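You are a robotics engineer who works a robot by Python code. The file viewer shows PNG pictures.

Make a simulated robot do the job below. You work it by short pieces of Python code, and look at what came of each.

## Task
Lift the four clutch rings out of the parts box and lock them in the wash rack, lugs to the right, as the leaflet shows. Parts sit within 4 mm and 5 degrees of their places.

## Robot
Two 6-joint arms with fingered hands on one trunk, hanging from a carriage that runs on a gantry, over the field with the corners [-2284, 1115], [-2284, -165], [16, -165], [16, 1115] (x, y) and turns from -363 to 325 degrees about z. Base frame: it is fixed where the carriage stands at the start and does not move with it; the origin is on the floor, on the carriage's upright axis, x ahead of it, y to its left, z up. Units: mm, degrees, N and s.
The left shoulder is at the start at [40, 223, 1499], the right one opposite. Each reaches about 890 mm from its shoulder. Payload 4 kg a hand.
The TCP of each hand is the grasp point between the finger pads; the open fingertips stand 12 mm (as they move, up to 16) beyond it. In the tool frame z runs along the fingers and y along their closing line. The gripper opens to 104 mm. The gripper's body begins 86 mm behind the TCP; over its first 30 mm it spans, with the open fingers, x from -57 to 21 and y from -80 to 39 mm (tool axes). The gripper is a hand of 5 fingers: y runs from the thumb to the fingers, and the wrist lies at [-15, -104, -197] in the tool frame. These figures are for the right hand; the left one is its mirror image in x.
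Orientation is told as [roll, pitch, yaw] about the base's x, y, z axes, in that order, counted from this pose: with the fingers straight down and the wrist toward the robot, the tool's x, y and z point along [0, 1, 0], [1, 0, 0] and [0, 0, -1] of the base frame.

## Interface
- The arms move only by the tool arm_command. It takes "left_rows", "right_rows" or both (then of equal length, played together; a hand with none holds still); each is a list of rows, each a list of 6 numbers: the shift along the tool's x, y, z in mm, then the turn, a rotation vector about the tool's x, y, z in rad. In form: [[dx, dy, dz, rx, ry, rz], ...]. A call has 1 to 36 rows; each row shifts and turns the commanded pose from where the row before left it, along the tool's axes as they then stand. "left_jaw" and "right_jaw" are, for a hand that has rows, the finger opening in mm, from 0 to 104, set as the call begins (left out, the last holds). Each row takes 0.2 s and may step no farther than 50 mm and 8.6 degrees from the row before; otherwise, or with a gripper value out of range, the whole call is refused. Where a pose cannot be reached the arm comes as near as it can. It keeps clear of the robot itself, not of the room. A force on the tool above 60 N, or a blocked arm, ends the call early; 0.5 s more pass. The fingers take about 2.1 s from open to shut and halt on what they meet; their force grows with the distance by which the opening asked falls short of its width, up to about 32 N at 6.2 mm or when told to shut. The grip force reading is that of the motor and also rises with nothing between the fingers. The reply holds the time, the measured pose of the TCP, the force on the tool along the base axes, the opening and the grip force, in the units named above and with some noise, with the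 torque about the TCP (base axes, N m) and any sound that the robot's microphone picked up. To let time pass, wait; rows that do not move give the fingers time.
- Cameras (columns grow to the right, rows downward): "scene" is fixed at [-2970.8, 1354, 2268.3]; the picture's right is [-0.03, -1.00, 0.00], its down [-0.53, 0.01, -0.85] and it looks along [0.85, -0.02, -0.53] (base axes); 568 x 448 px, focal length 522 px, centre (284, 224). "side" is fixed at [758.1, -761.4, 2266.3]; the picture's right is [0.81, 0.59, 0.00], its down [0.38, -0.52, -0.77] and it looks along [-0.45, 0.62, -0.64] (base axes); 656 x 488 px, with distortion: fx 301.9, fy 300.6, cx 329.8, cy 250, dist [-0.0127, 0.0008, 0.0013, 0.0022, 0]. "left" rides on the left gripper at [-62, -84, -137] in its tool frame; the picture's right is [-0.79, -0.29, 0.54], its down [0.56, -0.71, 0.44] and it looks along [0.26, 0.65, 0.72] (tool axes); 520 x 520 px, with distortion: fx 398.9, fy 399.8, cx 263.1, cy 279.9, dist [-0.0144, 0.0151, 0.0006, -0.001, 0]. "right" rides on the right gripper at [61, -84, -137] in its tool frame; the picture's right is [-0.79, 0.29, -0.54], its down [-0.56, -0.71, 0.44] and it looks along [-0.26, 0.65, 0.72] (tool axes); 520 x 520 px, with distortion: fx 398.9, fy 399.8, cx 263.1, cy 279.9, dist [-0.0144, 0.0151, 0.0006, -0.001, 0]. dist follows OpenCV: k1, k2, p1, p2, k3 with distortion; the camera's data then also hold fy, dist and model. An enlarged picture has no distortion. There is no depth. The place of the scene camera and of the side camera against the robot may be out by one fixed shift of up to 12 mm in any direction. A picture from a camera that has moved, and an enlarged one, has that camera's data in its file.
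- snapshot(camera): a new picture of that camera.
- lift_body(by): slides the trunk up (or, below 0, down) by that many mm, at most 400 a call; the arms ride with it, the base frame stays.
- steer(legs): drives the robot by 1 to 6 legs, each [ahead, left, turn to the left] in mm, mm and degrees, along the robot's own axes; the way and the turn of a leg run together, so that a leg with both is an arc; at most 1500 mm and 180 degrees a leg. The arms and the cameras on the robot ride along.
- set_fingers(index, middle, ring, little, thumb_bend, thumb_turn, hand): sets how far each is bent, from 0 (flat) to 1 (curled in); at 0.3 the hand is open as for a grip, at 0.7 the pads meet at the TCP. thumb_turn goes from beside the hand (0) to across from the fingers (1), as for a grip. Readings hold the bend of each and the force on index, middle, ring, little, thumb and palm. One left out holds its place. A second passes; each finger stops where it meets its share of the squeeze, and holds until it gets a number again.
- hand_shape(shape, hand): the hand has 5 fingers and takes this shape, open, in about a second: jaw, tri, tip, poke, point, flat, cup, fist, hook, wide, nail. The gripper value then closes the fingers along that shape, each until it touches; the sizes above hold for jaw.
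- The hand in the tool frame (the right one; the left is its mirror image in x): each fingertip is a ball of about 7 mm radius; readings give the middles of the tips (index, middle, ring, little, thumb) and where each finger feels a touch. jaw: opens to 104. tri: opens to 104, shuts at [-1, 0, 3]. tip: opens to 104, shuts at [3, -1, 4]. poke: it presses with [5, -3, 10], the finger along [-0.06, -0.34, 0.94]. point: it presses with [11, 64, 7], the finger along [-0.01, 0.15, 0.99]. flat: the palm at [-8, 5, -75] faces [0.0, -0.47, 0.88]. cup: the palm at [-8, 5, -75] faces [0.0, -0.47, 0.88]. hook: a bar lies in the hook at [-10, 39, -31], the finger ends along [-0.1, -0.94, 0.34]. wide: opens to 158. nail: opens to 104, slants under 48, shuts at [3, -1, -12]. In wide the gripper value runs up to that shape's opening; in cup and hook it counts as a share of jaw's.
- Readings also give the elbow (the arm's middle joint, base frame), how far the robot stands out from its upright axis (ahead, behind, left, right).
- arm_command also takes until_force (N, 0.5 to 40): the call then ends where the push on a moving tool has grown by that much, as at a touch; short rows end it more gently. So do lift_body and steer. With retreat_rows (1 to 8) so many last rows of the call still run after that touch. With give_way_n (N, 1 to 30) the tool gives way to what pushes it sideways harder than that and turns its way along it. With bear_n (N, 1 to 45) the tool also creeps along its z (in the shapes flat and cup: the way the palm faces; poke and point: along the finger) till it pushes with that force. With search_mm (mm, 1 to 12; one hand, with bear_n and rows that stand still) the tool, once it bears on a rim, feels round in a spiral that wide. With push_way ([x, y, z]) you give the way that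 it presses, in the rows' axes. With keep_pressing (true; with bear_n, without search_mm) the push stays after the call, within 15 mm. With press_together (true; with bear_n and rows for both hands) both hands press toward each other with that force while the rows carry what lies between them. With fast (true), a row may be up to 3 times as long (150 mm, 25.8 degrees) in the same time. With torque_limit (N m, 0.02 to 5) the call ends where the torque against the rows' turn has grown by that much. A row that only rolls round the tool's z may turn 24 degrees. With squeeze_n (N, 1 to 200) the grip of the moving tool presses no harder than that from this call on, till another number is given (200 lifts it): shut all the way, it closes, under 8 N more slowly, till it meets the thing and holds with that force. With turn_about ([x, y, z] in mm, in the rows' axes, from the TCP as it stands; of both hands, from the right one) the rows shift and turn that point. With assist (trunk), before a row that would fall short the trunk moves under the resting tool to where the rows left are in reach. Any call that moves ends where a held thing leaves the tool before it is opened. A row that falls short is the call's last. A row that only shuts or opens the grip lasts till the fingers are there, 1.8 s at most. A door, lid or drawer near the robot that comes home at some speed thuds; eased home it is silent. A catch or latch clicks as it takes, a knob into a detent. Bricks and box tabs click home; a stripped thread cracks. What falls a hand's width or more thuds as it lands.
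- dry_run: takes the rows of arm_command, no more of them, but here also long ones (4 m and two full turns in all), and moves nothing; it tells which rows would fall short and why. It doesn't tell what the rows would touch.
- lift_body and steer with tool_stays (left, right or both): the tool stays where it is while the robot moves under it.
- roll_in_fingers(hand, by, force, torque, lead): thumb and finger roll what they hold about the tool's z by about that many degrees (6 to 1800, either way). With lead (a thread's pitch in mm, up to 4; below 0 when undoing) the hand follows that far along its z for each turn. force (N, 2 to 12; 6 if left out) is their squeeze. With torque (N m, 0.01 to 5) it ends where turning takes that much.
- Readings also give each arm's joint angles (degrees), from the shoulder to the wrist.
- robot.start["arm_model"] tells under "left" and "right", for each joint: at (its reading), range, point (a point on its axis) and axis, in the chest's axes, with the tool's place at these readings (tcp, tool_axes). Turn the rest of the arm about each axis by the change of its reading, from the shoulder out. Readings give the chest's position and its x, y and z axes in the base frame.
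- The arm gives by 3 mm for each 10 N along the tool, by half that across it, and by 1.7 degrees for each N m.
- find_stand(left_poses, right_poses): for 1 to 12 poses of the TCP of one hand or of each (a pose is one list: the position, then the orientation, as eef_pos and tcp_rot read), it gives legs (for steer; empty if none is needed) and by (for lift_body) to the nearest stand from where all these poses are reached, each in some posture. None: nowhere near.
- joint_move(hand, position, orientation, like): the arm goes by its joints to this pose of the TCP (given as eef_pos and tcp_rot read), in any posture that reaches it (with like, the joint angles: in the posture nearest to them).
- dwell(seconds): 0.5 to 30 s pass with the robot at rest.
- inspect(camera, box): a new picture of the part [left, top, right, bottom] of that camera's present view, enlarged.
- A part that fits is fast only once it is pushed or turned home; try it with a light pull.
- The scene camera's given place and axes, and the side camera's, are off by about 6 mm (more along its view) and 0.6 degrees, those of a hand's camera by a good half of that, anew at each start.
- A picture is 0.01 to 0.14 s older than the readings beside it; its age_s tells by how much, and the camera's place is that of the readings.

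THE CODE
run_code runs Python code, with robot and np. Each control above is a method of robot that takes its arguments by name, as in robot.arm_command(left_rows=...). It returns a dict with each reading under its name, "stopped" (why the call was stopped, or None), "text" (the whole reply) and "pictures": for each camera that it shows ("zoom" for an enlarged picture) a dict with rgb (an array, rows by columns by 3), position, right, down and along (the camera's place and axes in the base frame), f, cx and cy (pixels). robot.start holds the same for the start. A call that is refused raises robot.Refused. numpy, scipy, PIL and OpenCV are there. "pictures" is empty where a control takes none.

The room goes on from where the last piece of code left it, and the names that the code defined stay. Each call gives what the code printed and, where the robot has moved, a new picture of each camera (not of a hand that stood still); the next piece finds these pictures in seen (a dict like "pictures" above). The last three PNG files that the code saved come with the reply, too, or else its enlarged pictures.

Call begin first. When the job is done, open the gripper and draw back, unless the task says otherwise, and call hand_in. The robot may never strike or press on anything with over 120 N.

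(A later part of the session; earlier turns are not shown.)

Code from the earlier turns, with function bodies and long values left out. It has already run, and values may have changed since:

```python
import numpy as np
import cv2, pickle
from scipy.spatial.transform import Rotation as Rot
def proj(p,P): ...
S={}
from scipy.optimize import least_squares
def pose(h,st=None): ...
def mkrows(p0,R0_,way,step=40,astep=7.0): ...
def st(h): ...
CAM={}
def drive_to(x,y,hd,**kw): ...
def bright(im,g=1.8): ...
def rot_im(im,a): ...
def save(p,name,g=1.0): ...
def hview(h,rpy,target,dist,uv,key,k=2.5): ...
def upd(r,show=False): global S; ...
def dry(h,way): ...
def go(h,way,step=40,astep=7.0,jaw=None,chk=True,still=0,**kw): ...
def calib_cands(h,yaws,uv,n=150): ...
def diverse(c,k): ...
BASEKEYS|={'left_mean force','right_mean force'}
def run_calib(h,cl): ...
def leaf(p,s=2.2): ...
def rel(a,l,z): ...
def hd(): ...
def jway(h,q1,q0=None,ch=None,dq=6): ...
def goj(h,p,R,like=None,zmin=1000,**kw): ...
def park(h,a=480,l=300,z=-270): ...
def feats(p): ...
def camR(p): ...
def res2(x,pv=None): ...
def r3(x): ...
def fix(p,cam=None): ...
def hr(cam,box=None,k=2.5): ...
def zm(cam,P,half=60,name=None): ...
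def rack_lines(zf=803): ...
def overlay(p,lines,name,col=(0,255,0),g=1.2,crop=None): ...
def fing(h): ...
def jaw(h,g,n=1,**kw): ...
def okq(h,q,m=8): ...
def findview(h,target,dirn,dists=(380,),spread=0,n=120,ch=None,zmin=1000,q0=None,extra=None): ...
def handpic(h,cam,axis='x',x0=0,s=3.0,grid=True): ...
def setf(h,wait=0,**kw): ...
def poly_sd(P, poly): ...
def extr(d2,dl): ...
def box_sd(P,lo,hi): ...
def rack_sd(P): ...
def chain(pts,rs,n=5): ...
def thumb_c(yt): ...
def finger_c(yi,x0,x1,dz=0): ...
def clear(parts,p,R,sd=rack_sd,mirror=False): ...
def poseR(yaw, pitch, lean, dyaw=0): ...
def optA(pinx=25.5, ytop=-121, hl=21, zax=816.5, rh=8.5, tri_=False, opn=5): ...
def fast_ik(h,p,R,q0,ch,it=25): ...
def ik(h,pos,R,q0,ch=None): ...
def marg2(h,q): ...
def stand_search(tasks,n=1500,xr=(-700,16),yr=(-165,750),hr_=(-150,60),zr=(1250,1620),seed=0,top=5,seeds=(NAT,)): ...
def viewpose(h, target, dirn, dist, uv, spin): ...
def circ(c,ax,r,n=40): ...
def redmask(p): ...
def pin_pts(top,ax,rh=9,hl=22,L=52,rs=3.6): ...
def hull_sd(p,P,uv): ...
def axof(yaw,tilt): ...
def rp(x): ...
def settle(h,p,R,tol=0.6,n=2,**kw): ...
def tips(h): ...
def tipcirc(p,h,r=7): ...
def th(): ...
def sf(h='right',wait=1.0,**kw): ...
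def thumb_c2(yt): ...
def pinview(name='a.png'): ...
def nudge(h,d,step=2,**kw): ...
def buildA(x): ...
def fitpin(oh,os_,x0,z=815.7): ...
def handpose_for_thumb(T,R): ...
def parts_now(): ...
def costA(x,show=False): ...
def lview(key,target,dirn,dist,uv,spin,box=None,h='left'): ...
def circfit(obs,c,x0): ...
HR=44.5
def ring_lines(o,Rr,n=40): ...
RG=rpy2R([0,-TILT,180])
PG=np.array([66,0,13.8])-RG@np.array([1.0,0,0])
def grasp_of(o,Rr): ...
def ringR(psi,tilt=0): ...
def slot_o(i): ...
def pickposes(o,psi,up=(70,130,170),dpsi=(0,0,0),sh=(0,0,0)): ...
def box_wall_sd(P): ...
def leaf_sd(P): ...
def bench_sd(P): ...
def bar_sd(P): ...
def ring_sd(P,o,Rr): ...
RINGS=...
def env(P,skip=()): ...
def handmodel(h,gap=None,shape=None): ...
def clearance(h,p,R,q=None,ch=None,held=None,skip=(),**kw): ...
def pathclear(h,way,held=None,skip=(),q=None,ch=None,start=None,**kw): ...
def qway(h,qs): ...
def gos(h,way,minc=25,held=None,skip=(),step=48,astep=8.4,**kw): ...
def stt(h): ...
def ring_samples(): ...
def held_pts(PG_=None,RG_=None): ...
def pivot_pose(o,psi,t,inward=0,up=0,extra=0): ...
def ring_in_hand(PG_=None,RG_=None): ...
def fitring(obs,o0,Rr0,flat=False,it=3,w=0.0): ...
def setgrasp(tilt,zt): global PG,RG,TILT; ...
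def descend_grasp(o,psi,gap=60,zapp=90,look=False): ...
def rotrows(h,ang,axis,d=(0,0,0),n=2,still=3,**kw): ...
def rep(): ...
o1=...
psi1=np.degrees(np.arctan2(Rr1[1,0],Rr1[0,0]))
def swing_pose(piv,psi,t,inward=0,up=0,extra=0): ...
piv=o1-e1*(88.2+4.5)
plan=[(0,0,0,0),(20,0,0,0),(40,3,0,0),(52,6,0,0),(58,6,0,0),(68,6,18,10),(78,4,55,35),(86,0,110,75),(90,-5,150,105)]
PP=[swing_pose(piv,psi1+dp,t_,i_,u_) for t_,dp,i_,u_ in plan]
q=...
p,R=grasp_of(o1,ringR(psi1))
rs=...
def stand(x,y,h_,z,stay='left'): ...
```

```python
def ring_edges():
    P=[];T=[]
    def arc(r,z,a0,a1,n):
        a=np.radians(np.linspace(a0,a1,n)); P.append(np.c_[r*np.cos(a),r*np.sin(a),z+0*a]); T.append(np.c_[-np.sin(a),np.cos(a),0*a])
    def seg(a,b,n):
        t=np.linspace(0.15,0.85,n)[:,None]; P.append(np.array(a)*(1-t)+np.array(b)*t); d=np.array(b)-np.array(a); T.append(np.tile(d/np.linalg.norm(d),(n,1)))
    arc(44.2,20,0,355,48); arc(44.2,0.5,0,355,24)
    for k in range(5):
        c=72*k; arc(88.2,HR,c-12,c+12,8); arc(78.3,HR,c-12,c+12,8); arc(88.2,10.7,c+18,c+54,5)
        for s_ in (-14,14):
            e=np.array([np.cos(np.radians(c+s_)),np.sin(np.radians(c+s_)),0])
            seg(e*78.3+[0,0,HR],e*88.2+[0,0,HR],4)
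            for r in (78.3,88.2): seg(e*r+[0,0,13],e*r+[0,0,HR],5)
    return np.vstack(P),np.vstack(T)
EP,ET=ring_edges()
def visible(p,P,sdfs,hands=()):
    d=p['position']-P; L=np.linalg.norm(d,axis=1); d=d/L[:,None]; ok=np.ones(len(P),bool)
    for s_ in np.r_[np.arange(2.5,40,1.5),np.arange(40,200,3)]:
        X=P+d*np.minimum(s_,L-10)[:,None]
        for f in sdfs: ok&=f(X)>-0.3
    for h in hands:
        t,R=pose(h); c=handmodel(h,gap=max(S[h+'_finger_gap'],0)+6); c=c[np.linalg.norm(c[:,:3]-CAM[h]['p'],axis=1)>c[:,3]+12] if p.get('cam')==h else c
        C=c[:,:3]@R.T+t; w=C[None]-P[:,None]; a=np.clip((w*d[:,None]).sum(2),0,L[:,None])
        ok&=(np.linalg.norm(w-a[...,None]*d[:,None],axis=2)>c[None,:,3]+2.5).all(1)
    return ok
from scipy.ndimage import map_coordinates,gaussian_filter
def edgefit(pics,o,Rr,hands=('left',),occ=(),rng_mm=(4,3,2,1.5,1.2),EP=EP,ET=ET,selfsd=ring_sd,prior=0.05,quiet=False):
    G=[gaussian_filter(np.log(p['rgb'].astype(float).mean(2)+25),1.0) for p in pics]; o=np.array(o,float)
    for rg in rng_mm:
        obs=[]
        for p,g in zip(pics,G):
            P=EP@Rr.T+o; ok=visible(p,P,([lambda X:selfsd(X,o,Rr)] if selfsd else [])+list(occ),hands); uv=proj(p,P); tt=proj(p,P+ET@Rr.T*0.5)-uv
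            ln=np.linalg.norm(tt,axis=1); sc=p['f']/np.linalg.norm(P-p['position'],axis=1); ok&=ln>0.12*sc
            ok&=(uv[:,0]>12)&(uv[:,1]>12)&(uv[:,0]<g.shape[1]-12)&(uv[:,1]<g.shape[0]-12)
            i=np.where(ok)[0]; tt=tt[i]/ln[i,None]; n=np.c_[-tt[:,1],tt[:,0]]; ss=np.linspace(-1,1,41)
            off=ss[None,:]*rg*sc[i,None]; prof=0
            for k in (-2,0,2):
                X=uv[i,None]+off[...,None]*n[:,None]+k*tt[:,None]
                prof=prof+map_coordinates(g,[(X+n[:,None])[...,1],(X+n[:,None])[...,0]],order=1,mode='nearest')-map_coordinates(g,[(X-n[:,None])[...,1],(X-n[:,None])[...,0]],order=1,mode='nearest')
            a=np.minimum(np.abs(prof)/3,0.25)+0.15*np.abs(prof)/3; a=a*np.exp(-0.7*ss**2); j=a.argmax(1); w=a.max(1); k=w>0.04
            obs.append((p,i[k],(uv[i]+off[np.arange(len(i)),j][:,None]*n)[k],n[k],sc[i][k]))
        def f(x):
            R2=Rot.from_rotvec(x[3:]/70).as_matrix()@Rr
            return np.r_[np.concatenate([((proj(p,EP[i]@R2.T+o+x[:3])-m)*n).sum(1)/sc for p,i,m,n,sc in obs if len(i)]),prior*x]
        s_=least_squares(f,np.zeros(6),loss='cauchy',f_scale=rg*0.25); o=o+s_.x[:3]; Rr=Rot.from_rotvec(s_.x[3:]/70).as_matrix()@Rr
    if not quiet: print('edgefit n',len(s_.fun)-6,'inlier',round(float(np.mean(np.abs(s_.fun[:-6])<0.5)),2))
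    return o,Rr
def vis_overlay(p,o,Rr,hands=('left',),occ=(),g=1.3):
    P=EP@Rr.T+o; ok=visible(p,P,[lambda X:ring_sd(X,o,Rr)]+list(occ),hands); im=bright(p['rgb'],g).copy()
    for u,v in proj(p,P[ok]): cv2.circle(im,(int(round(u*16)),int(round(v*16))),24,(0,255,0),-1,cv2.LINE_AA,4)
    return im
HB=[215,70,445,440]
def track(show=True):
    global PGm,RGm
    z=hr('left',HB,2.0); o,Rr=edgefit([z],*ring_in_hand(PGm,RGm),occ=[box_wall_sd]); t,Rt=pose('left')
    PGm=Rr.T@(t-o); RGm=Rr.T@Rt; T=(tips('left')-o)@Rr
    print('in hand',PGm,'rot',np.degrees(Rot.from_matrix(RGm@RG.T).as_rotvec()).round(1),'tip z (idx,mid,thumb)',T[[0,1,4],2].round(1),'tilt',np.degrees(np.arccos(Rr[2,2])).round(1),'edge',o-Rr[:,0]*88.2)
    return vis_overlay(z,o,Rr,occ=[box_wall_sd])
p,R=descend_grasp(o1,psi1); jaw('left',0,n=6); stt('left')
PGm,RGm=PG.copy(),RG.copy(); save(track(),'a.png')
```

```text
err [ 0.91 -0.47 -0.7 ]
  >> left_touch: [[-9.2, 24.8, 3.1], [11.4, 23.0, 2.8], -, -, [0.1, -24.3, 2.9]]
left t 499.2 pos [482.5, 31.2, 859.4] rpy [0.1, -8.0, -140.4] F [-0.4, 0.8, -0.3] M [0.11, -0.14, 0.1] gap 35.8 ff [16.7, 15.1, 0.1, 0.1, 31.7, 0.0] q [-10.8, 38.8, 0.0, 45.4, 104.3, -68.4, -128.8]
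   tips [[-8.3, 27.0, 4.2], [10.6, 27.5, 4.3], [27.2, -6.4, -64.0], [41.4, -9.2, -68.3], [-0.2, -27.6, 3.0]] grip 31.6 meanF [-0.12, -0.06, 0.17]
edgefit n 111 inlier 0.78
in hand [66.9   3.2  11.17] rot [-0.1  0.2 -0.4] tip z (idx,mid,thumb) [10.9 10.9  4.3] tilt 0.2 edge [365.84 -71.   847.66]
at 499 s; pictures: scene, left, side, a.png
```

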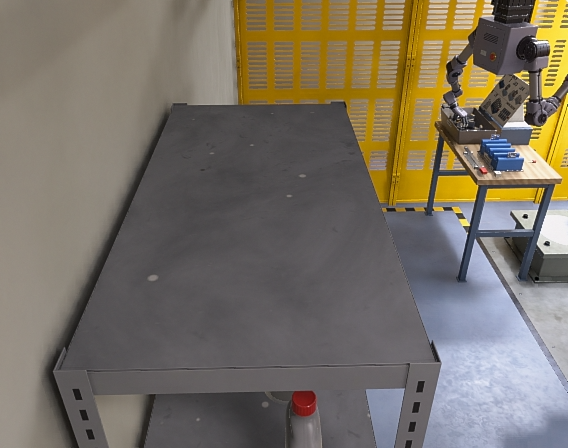

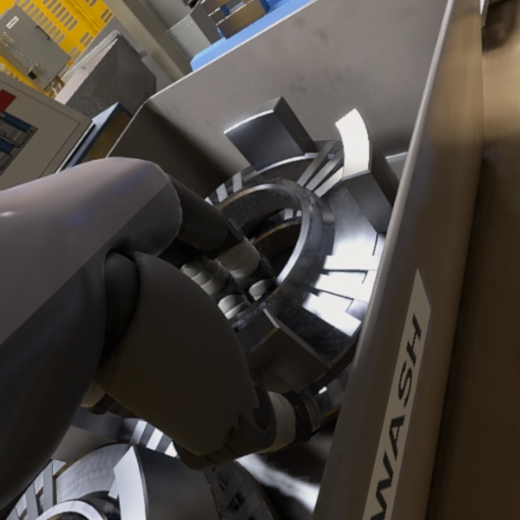

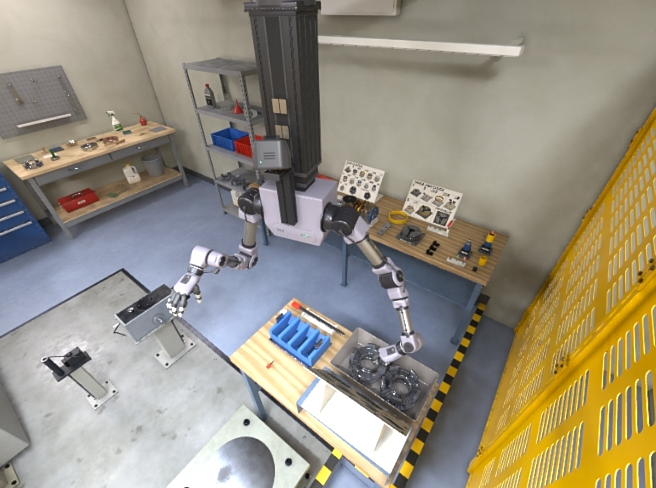

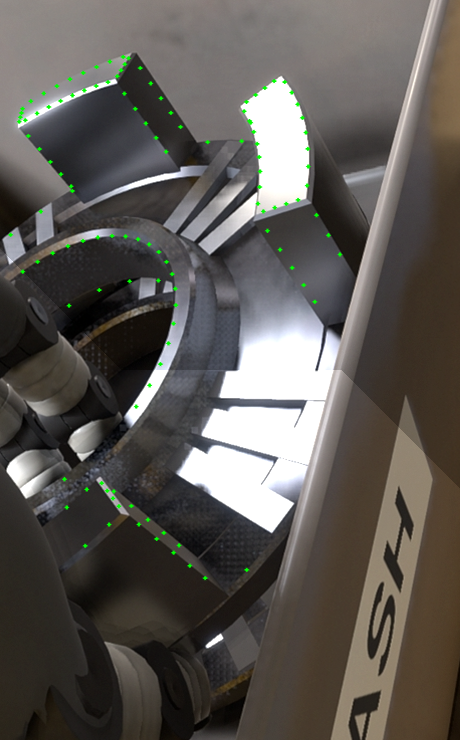

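```python
def swing_pose2(piv,psi,t,inward=0,up=0,extra=0):
    e=np.array([np.cos(np.radians(psi)),np.sin(np.radians(psi)),0]); Rr=ringR(psi,t)
    return np.array(piv)+e*inward+[0,0,up]+Rr@(PGm+[88.2,0,0]),ringR(psi,t+extra)@RGm0
def fm(psi):
    tg=np.array([np.sin(np.radians(psi)),-np.cos(np.radians(psi)),0]); e=np.array([np.cos(np.radians(psi)),np.sin(np.radians(psi)),0]); F=np.array(S['left_mean force'])
    print('   Fz',F[2].round(1),'Fe',(F@e).round(1),'Ft',(F@tg).round(1),'M',(np.array(S['left_moment'])@tg).round(2),'ff',np.array(S['left_finger forces'])[[0,1,4]]); return F[2]
BASEKEYS|={'left_touch','right_touch'}
def mv(p,R,step=8,astep=3.5,still=3,**kw):
    upd(robot.arm_command(left_rows=mkrows(*pose('left'),[(p,R)],step,astep)+[[0.]*6]*still,**kw))
    if S['stopped']: raise Exception('stopped')
def swing(piv,steps,Fz=-11.0,zoff=0,kz=0.3):
    ims=[]
    for t_,psi,inw in steps:
        mv(*swing_pose2(piv,psi,t_,inw,zoff)); print('t',t_,end=''); f=fm(psi)
        if t_>=12 and abs(f-Fz)>3:
            dz=float(np.clip((f-Fz)*kz,-3,3)); zoff+=dz*0.6; p,R=pose('left'); mv(p+[0,0,dz],R); f=fm(psi)
        ims.append(track())
    return ims,zoff
RGm0=RGm.copy(); piv=np.array([361.3,-74.3,847.3])
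ims,zoff=swing(piv,[(1,psi1,-1),(6,psi1,0),(15,psi1,0),(25,psi1+1,0)])
save(np.hstack(ims[1:]),'a.png')
```

```text
t 1   Fz -5.1 Fe 3.7 Ft -0.1 M 0.14 ff [14.9 14.2 31.9]
edgefit n 119 inlier 0.81
in hand [65.89  1.   11.79] rot [-0.5 -0.9  0.4] tip z (idx,mid,thumb) [11.6 12.1  5.1] tilt 0.1 edge [360.91 -71.32 846.91]
t 6   Fz -13.6 Fe 0.9 Ft 0.5 M 0.27 ff [15.3 14.2 28.6]
edgefit n 125 inlier 0.81
in hand [64.84  1.11 13.15] rot [-0.6 -0.   0.7] tip z (idx,mid,thumb) [13.3 12.5  6.8] tilt 6.3 edge [359.19 -71.95 847.42]
t 15   Fz -12.4 Fe 1.7 Ft 0.3 M 0.31 ff [16.1 15.7 28.8]
edgefit n 129 inlier 0.77
in hand [65.72  1.33 13.25] rot [-1.5  0.3  1.1] tip z (idx,mid,thumb) [13.  12.9  6.8] tilt 15.0 edge [358.11 -72.74 847.02]
t 25   Fz -12.9 Fe -0.3 Ft 0.2 M 0.31 ff [18.6 16.9 28. ]
edgefit n 115 inlier 0.78
in hand [65.85  2.4  12.98] rot [-1.8  0.4  0.8] tip z (idx,mid,thumb) [12.7 12.9  6.4] tilt 24.8 edge [358.26 -73.56 846.86]
at 505 s; pictures: scene, left, side, a.png
```

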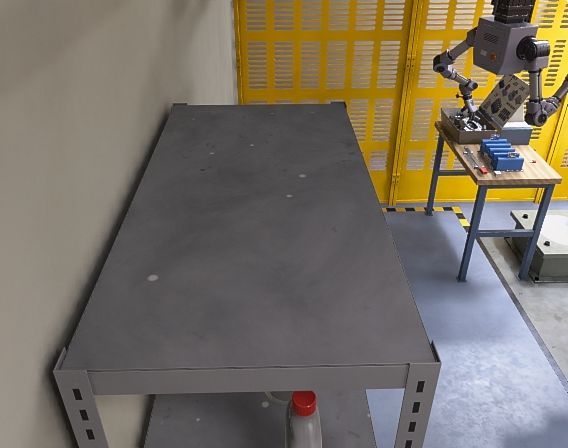

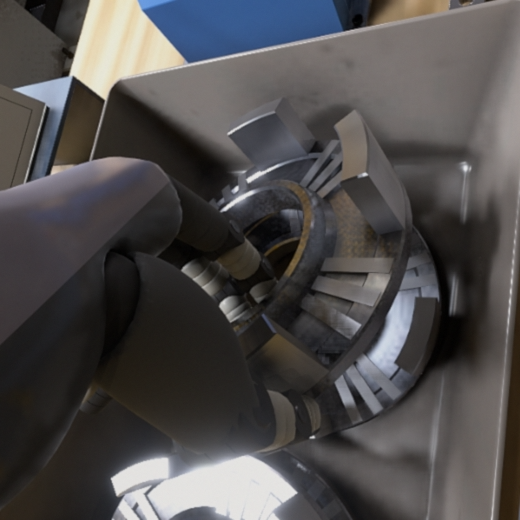

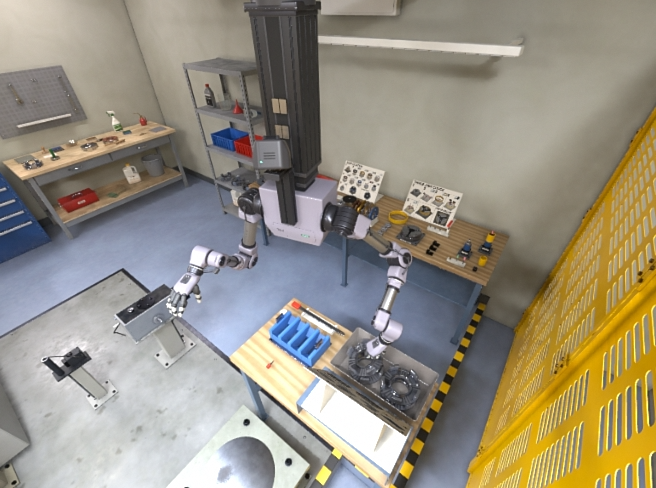

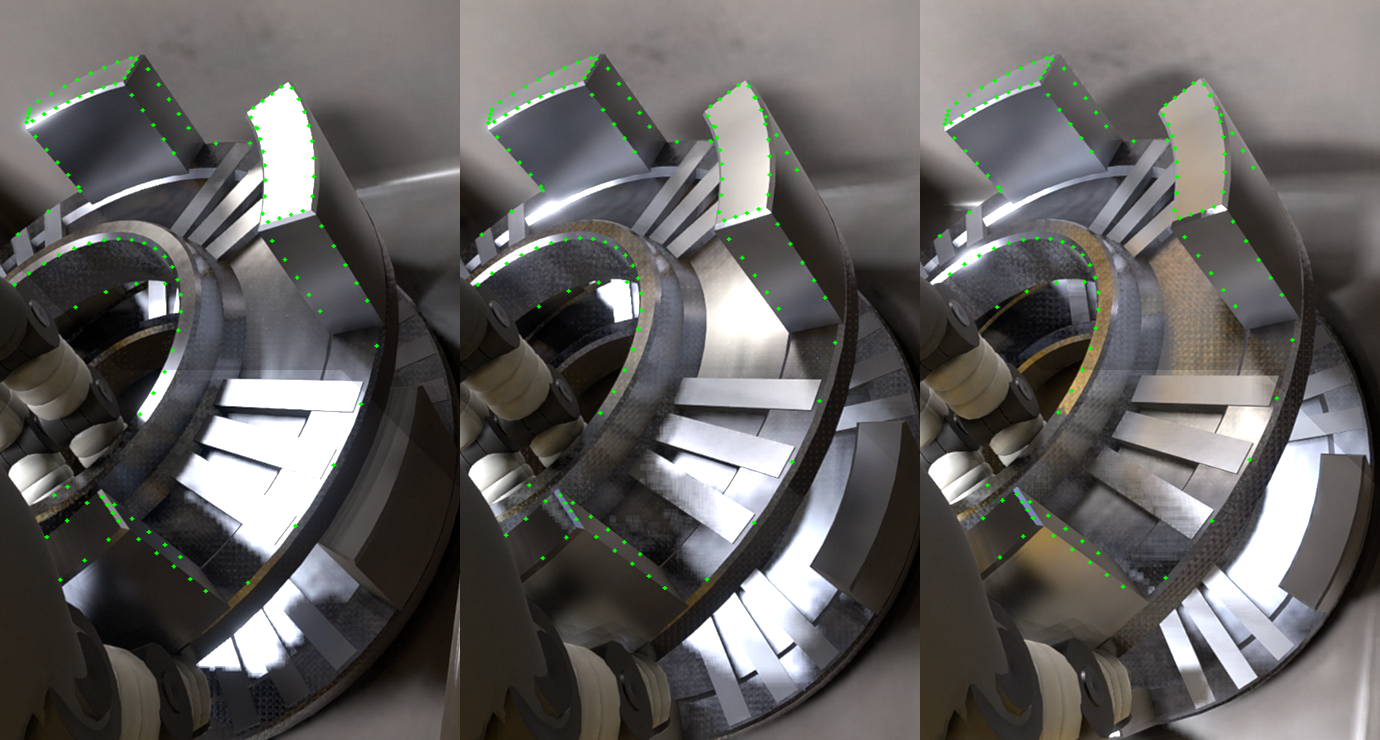

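```python
import time,inspect as _i
ims,zoff=swing(piv,[(35,psi1+2,0),(44,psi1+4,0)],zoff=zoff)
print(zoff)
save(np.hstack(ims),'a.png') if False else None
for k,im in enumerate(ims):
    from PIL import Image
    Image.fromarray(np.asarray(im)).save(f'/tmp/sw{k}.png')
```

```text
t 35   Fz -13.8 Fe -1.6 Ft 0.4 M 0.3 ff [19.8 18.4 26.9]
edgefit n 119 inlier 0.81
in hand [68.69  0.88 12.39] rot [-1.3  0.1  0.3] tip z (idx,mid,thumb) [11.5 12.5  6. ] tilt 34.4 edge [356.4  -73.07 848.22]
t 44   Fz -11.8 Fe 0.3 Ft 0.6 M 0.14 ff [18.2 18.6 27.4]
edgefit n 116 inlier 0.79
in hand [67.75  1.49 14.1 ] rot [-1.5 -0.3  1. ] tip z (idx,mid,thumb) [13.  14.1  7.9] tilt 43.6 edge [357.81 -70.8  848.48]
0
at 508 s; pictures: scene, left, side, sw0.png, sw1.png
```

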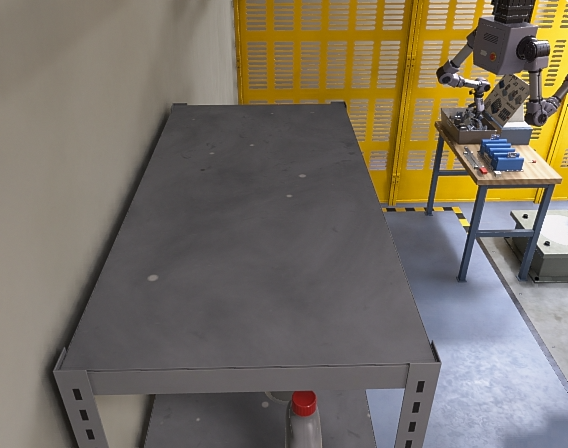

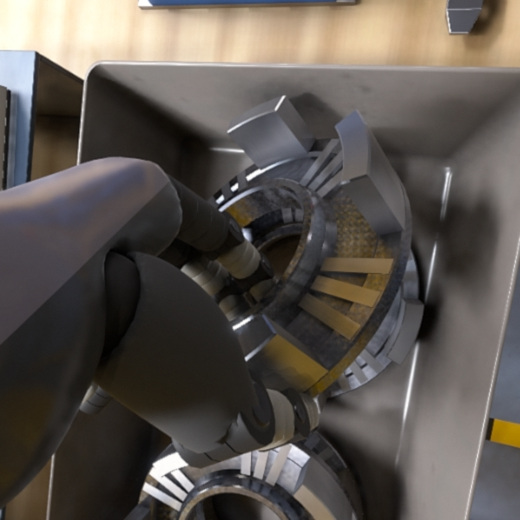

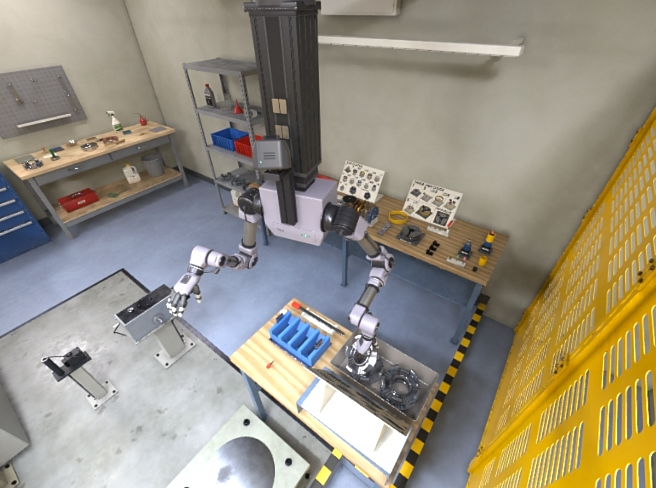

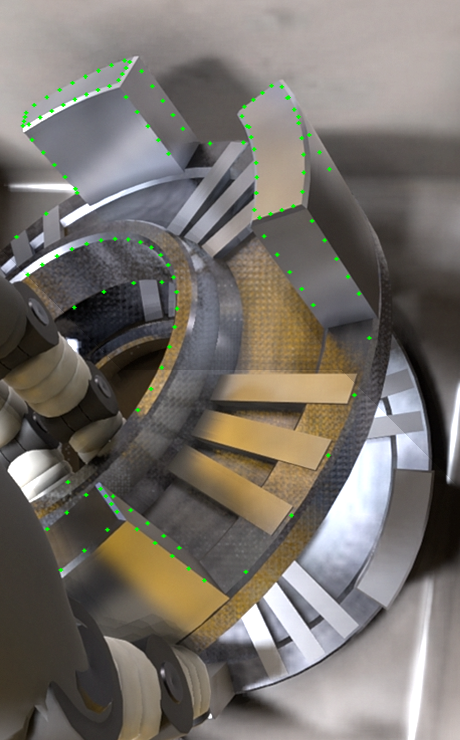

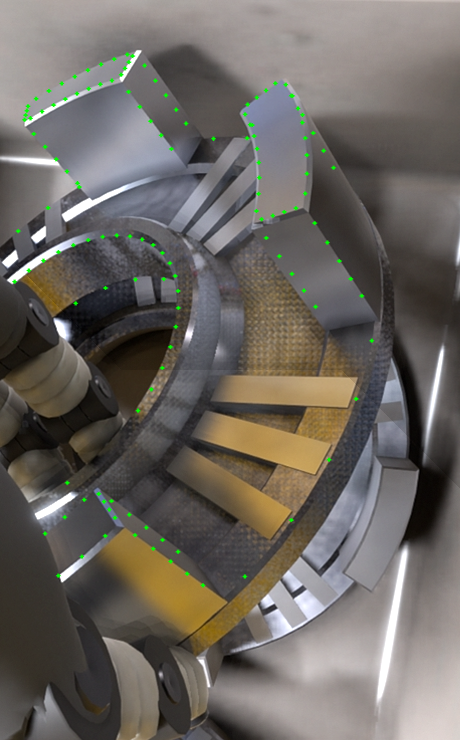

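```python
piv=[359.5,-72.5,847.6]
ims,zoff=swing(piv,[(52,psi1+6,0)],zoff=zoff)
print(zoff)
o,Rr=ring_in_hand(PGm,RGm)
for k,im in enumerate(ims): Image.fromarray(np.asarray(im)).save(f'/tmp/sw{k}.png')
```

```text
t 52   Fz -10.0 Fe 1.9 Ft 0.9 M 0.17 ff [18.6 17.5 28.2]
edgefit n 119 inlier 0.71
in hand [68.89  1.22 13.67] rot [-1.2 -0.2  1.1] tip z (idx,mid,thumb) [12.6 13.6  7.5] tilt 51.7 edge [356.96 -70.16 847.74]
0
at 509 s; pictures: scene, left, side, sw0.png
```

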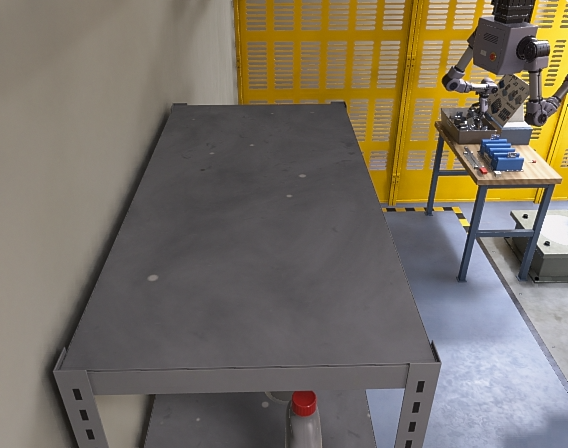

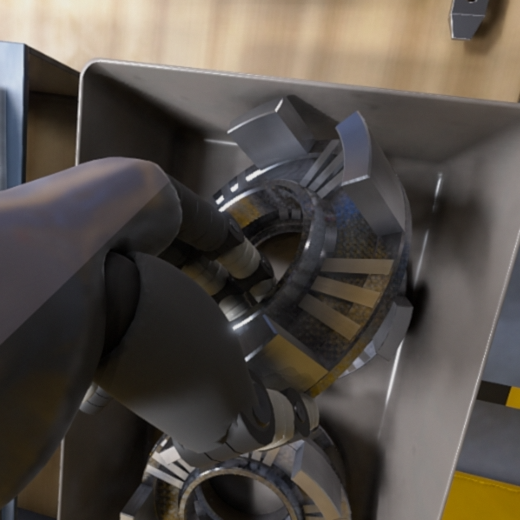

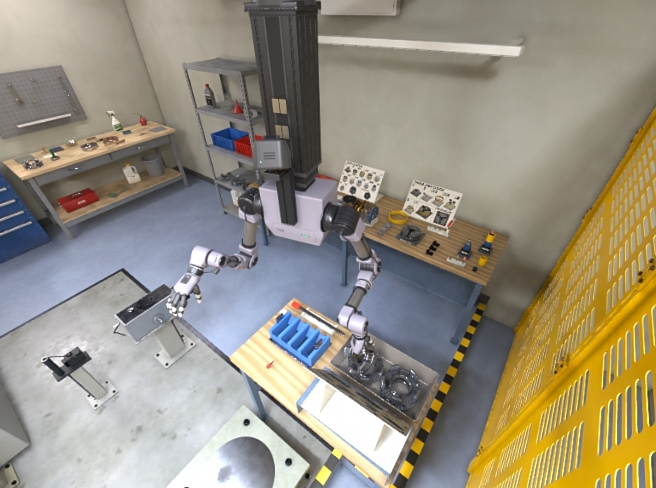

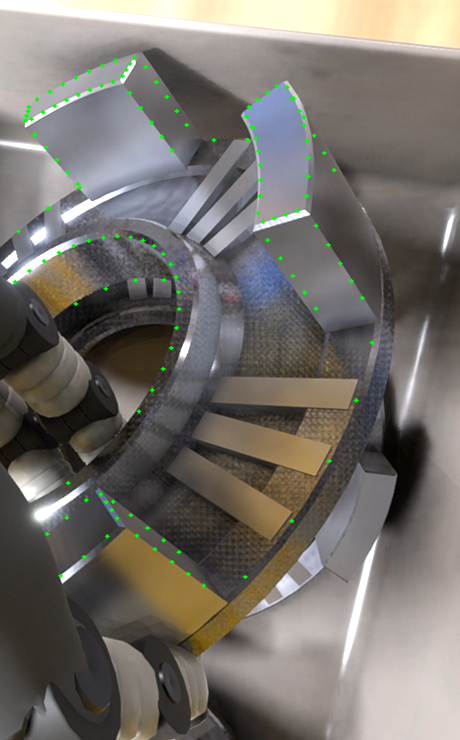

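```python
def ringpts(o,Rr):
    P=[]
    for a in np.arange(0,360,4):
        c,s=np.cos(np.radians(a)),np.sin(np.radians(a))
        P.append([88.2*c,88.2*s,0]);P.append([88.2*c,88.2*s,10.7])
    for k in range(5):
        for d in (-14,-7,0,7,14):
            a=np.radians(72*k+d)
            for z in (22,33,HR): P.append([88.2*np.cos(a),88.2*np.sin(a),z])
    return np.array(P)@Rr.T+o
def ring_from_tool(p,R):
    Rr=R@RGm.T; return p-Rr@PGm,Rr
oNb=RINGS.get('Nb'); print(RINGS)
o,Rr=ring_in_hand(PGm,RGm); P=ringpts(o,Rr); d=box_wall_sd(P); print('now',d.min(),P[d.argmin()])
piv=[357.5,-70.8,847.7]
for (t_,dp,inw,up) in [(52,6,0,0),(56,6,0,0),(58,6,0,0),(58,8,2,0),(60,10,2,0),(62,10,4,2),(68,6,18,10),(73,5,36,22),(78,4,55,35),(86,0,110,75),(90,-5,150,105)]:
    p,R=swing_pose2(piv,psi1+dp,t_,inw,up); o,Rr=ring_from_tool(p,R); P=ringpts(o,Rr); d=box_wall_sd(P); print(t_,dp,inw,up,'wall',d.min().round(1),P[d.argmin()].round(0),'tcp',p.round(0))
print(dry('left',[swing_pose2(piv,psi1+dp,t_,inw,up) for (t_,dp,inw,up) in [(58,6,0,0),(68,6,18,10),(78,4,55,35),(86,0,110,75),(90,-5,150,105)]]))
print(S['left_joint angles'])
```

```text
{'Nt': (array([431.99, -13.42, 847.  ]), array([[ 0.77, -0.64,  0.  ],
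       [ 0.64,  0.77,  0.  ],
       [ 0.  ,  0.  ,  1.  ]])), 'Nb': (array([422.5, -20. , 802.5]), array([[ 0.16, -0.99,  0.  ],
       [ 0.99,  0.16,  0.  ],
       [ 0.  ,  0.  ,  1.  ]])), 'Ft': (array([612.4, -28. , 847.8]), array([[ 0.39, -0.92,  0.  ],
       [ 0.92,  0.39,  0.  ],
       [ 0.  ,  0.  ,  1.  ]])), 'Fb': (array([612.4, -28. , 803.3]), array([[1., 0., 0.],
       [0., 1., 0.],
       [0., 0., 1.]]))}
now -1.3248079235401065 [298.97 -35.15 902.05]
52 6 0 0 wall -0.6 [300. -51. 891.] tcp [417.  -8. 980.]
56 6 0 0 wall -1.1 [300. -29. 895.] tcp [410. -15. 986.]
58 6 0 0 wall -0.7 [299. -30. 895.] tcp [407. -19. 988.]
58 8 2 0 wall -0.7 [299. -31. 895.] tcp [406. -15. 988.]
60 10 2 0 wall -0.7 [299. -42. 887.] tcp [401. -18. 991.]
62 10 4 2 wall -1.2 [299. -41. 889.] tcp [399. -20. 995.]
68 6 18 10 wall -1.3 [298. -31. 906.] tcp [ 401.  -24. 1008.]
73 5 36 22 wall 9.4 [309. -20. 915.] tcp [ 406.  -21. 1024.]
78 4 55 35 wall 23.9 [321.  -9. 925.] tcp [ 410.  -19. 1039.]
86 0 110 75 wall 58.8 [400.  49. 949.] tcp [ 439.   -1. 1080.]
90 -5 150 105 wall 67.3 [450.  55. 967.] tcp [ 469.    8. 1110.]
None
[-24.8, 16.4, 0.0, 109.4, 9.4, -88.0, -53.8]
at 509 s; pictures: scene, side
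```

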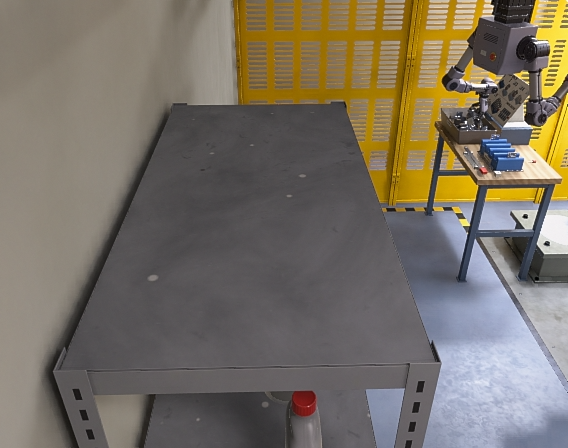

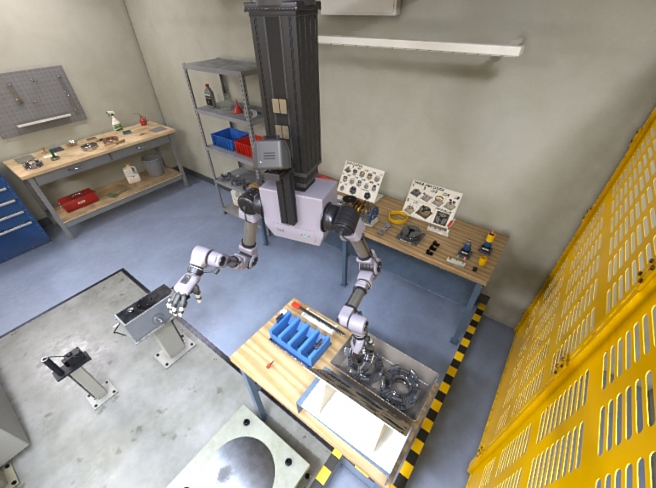

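```python
def box_in(P):
    k=np.clip((913-P[:,2])/110,0,1)*8
    dx=(220-k)-np.abs(P[:,0]-518)-1.5; dy=(126.5-k)-np.abs(P[:,1]+28.5)-1.5
    d=np.minimum(dx,dy); up=P[:,2]-914
    return np.where(up>0,np.where(d>0,np.hypot(d,up),up),d),dx,dy
o,Rr=ring_in_hand(PGm,RGm); P=ringpts(o,Rr); d,dx,dy=box_in(P); m=P[:,2]<914; print('now dx',dx[m].min(),'dy',dy[m].min(), 'psi',np.degrees(np.arctan2(Rr[1,0],Rr[0,0])))
for ang in (217.5,222,226,230,234):
  for r in (82.5,81):
    pv=np.array([422.5+r*np.cos(np.radians(ang)),-20+r*np.sin(np.radians(ang)),847.5])
    out=[]
    for psi in (34,40,46,52):
      for t_ in (58,66):
        Rr=ringR(psi,t_); o=pv+Rr[:,0]*88.2; P=ringpts(o,Rr); d,dx,dy=box_in(P); m=P[:,2]<914
        out.append(f'{psi}/{t_}:{dx[m].min():.0f},{dy[m].min():.0f}')
    print(ang,r,pv[:2].round(0),' '.join(out))
```

```text
now dx -1.3248079235401065 dy 23.05397202405885 psi 43.61020449071743
217.5 82.5 [357. -70.] 34/58:1,14 34/66:-5,10 40/58:-3,17 40/66:-9,12 46/58:-7,20 46/66:-12,15 52/58:-10,24 52/66:-14,18
217.5 81 [358. -69.] 34/58:2,15 34/66:-3,11 40/58:-2,18 40/66:-7,13 46/58:-6,21 46/66:-11,16 52/58:-9,25 52/66:-13,19
222 82.5 [361. -75.] 34/58:5,9 34/66:-1,5 40/58:1,12 40/66:-4,7 46/58:-3,15 46/66:-8,10 52/58:-6,19 52/66:-10,13
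222 81 [362. -74.] 34/58:6,10 34/66:1,6 40/58:2,13 40/66:-3,8 46/58:-2,16 46/66:-6,11 52/58:-4,20 52/66:-9,14
226 82.5 [365. -79.] 34/58:9,5 34/66:3,1 40/58:5,8 40/66:-0,3 46/58:1,11 46/66:-4,6 52/58:-2,15 52/66:-6,9
226 81 [366. -78.] 34/58:10,6 34/66:5,2 40/58:6,9 40/66:1,4 46/58:2,12 46/66:-3,7 52/58:-1,16 52/66:-5,10
230 82.5 [369. -83.] 34/58:14,1 34/66:8,-3 40/58:9,4 40/66:4,-1 46/58:6,7 46/66:1,2 52/58:3,11 52/66:-2,5
230 81 [370. -82.] 34/58:15,3 34/66:9,-1 40/58:10,5 40/66:5,0 46/58:7,8 46/66:2,3 52/58:4,12 52/66:-1,7
234 82.5 [374. -87.] 34/58:18,-2 34/66:12,-6 40/58:14,0 40/66:8,-4 46/58:10,4 46/66:5,-2 52/58:7,7 52/66:3,2
234 81 [375. -86.] 34/58:19,-1 34/66:13,-5 40/58:15,2 40/66:9,-3 46/58:11,5 46/66:6,-0 52/58:8,9 52/66:4,3
at 509 s; pictures: none, as the robot has not moved
```

```python
ims=[]
for pv,t_,psi in [([363,-76,847.9],52,44.5),([368,-81,848.2],55,44.5)]:
    piv=pv
    im,zoff=swing(piv,[(t_,psi,0)],Fz=-12,zoff=zoff); ims+=im
    o,Rr=ring_in_hand(PGm,RGm); P=ringpts(o,Rr); d,dx,dy=box_in(P); m=P[:,2]<914; e_=o-Rr[:,0]*88.2
    print('dx',dx[m].min().round(1),'dy',dy[m].min().round(1),'r',np.hypot(e_[0]-422.5,e_[1]+20).round(1),'ang',np.degrees(np.arctan2(e_[1]+20,e_[0]-422.5)).round(1)%360)
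for k,im in enumerate(ims): Image.fromarray(np.asarray(im)).save(f'/tmp/sw{k}.png')
```

```text
t 52   Fz -10.7 Fe 1.4 Ft 0.2 M 0.22 ff [18.9 19.  28.1]
edgefit n 116 inlier 0.75
in hand [68.4   3.16 15.36] rot [-1.9  0.   1.9] tip z (idx,mid,thumb) [14.4 15.6  9.4] tilt 51.9 edge [359.07 -71.79 847.83]
dx 2.8 dy 19.2 r 81.9 ang 219.2
t 55   Fz -13.1 Fe 0.6 Ft -0.9 M 0.25 ff [18.6 20.6 26.6]
edgefit n 114 inlier 0.73
in hand [67.35  3.17 14.17] rot [-2.9  0.6  3.8] tip z (idx,mid,thumb) [13.3 14.5  7.9] tilt 55.6 edge [359.62 -71.16 848.77]
dx 2.2 dy 16.5 r 81.1 ang 219.1
at 511 s; pictures: scene, left, side, sw0.png, sw1.png
```

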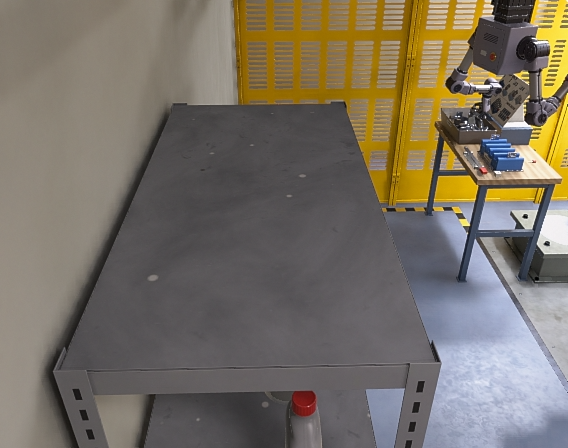

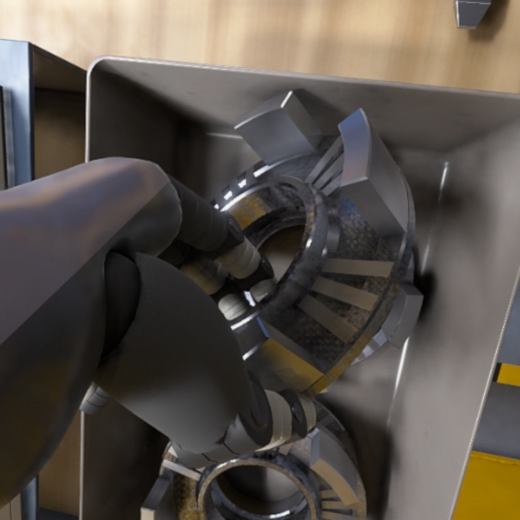

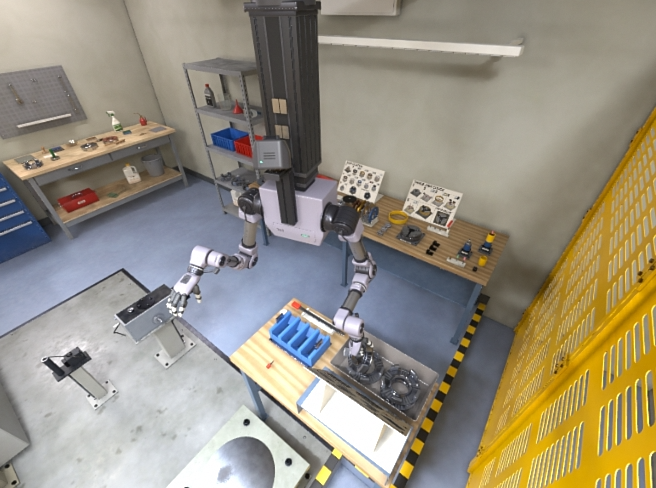

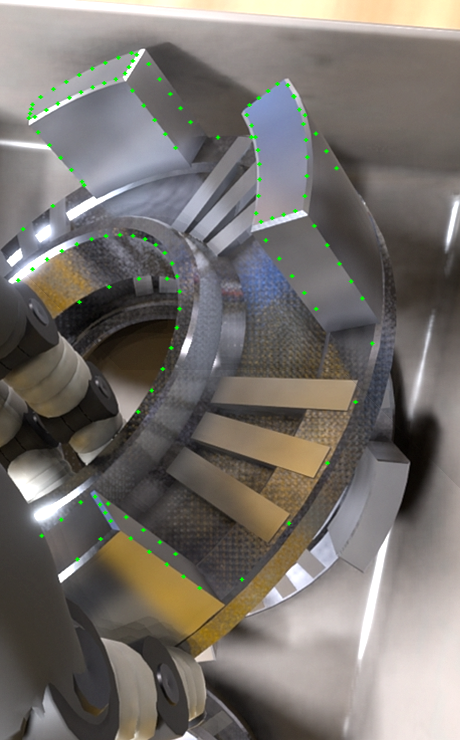

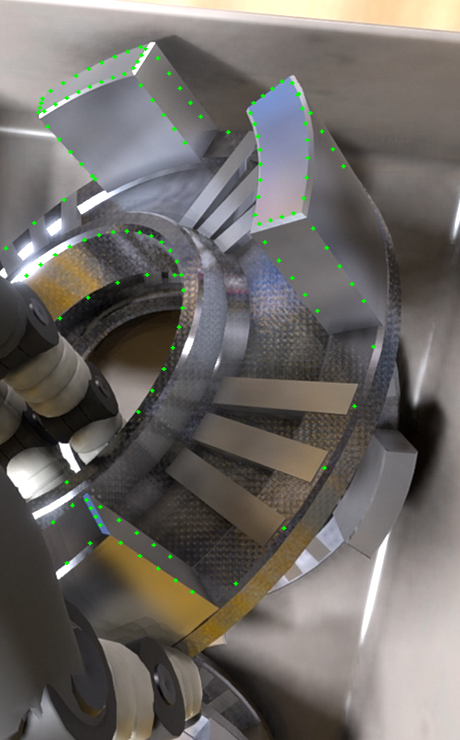

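```python
def rep(cx=422.5,cy=-20):
    o,Rr=ring_in_hand(PGm,RGm); P=ringpts(o,Rr); d,dx,dy=box_in(P); m=P[:,2]<914; 
    dn=-np.array([0,0,1.])+Rr[:,2]*Rr[2,2]; dn/=np.linalg.norm(dn); e_=o+dn*88.2
    print('dx',dx[m].min().round(1),'dy',dy[m].min().round(1),'contact',e_.round(1),'r',np.hypot(e_[0]-cx,e_[1]-cy).round(1),'ang',(np.degrees(np.arctan2(e_[1]-cy,e_[0]-cx))%360).round(1))
rep()
ims=[]
for pv,t_,psi in [([369.5,-84,848.7],59,44.5)]:
    piv=pv
    im,zoff=swing(piv,[(t_,psi,0)],Fz=-13.5,zoff=zoff); ims+=im; rep()
for k,im in enumerate(ims): Image.fromarray(np.asarray(im)).save(f'/tmp/sw{k}.png')
```

```text
dx 2.2 dy 16.5 contact [366.5 -77.7 848.3] r 80.5 ang 225.9
t 59   Fz -10.3 Fe 1.5 Ft -1.6 M 0.3 ff [17.3 21.3 27.8]
   Fz -12.8 Fe 0.9 Ft -1.6 M 0.24 ff [20.2 18.6 25.4]
edgefit n 112 inlier 0.62
in hand [70.05  1.76 13.36] rot [-4.4  0.6  1.2] tip z (idx,mid,thumb) [12.2 15.   6. ] tilt 59.5 edge [363.75 -79.24 846.63]
dx 1.1 dy 8.3 contact [368.7 -83.7 846.4] r 83.3 ang 229.8
at 513 s; pictures: scene, left, side, sw0.png
```

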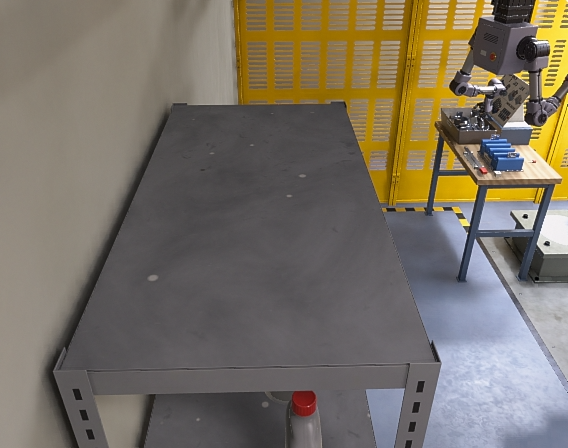

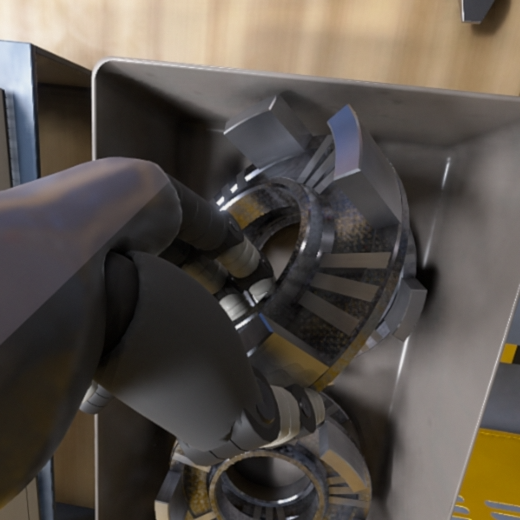

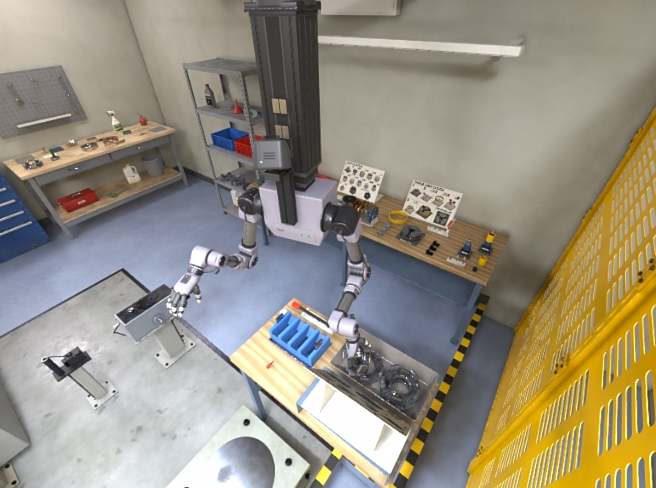

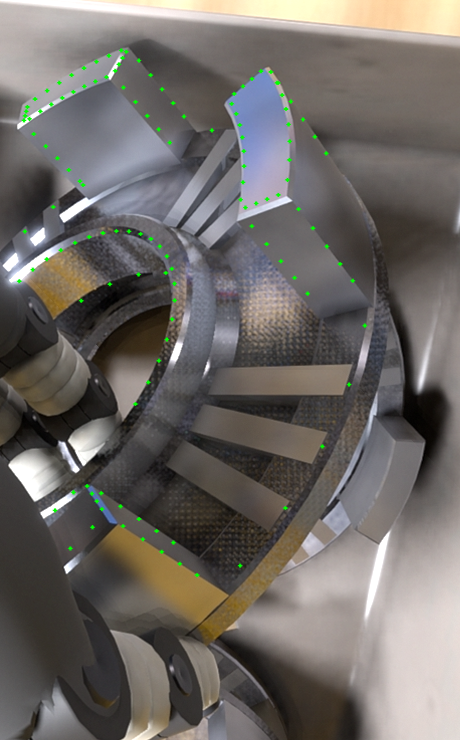

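```python
ims=[]
for pv,t_,psi in [([371,-84.5,848.2],64,43.5)]:
    piv=pv
    im,zoff=swing(piv,[(t_,psi,0)],Fz=-13.5,zoff=zoff); ims+=im; rep()
print(zoff,S['left_joint angles'])
for k,im in enumerate(ims): Image.fromarray(np.asarray(im)).save(f'/tmp/sw{k}.png')
```

```text
t 64   Fz -15.8 Fe -0.7 Ft -0.4 M 0.29 ff [21.  21.3 25.5]
edgefit n 119 inlier 0.75
in hand [68.67  0.55 15.02] rot [-3.9  0.4  1.2] tip z (idx,mid,thumb) [15.2 16.   7.9] tilt 64.3 edge [369.19 -80.92 848.94]
dx 3.2 dy 4.0 contact [372.5 -84.  848.8] r 81.2 ang 232.0
0.5831999999999999 [-15.3, 4.1, 0.0, 102.1, -12.7, -95.8, -61.3]
at 515 s; pictures: scene, left, side, sw0.png
```

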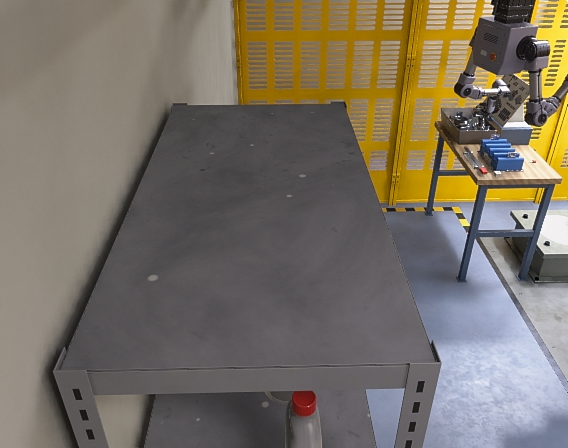

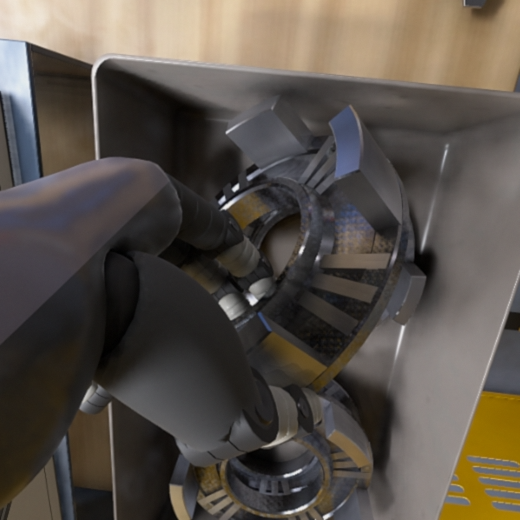

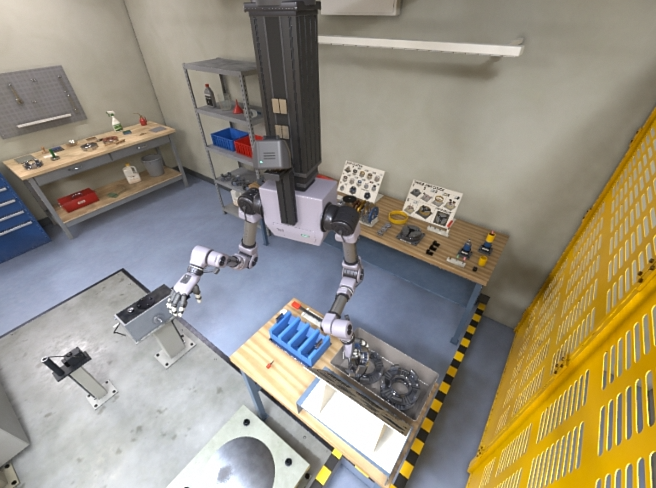

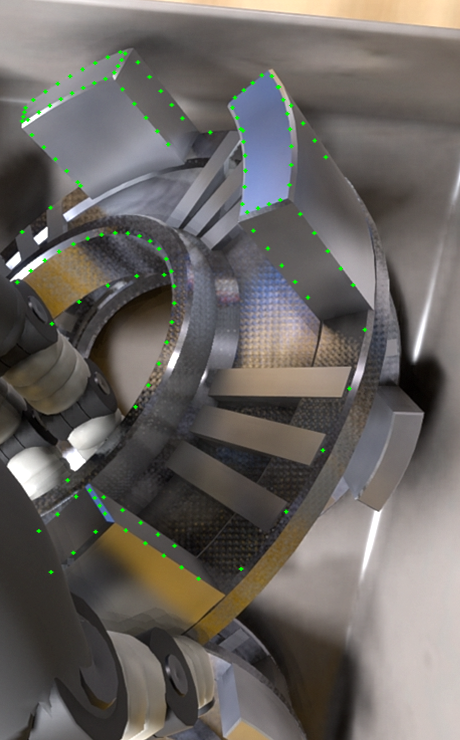

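```python
RINGS.pop('Nt',None)
path=[(72,43,22,10),(80,42,60,35),(87,38,115,75),(90,34,155,105)]
way=[swing_pose2(piv,psi,t_,inw,up) for t_,psi,inw,up in path]
q=np.array(S['left_joint angles'])
for (p,R) in way:
    o,Rr=ring_from_tool(p,R); P=ringpts(o,Rr); d,dx,dy=box_in(P)
    print(p.round(0),'wall',d.min().round(1),'lowest',P[:,2].min().round(0))
print(dry('left',way))
```

```text
[ 412.  -46. 1012.] wall 13.7 lowest 858.0
[ 424.  -36. 1040.] wall 37.9 lowest 883.0
[ 456.  -17. 1081.] wall 69.6 lowest 923.0
[ 487.   -6. 1110.] wall 75.7 lowest 953.0
None
at 515 s; pictures: scene, side
```

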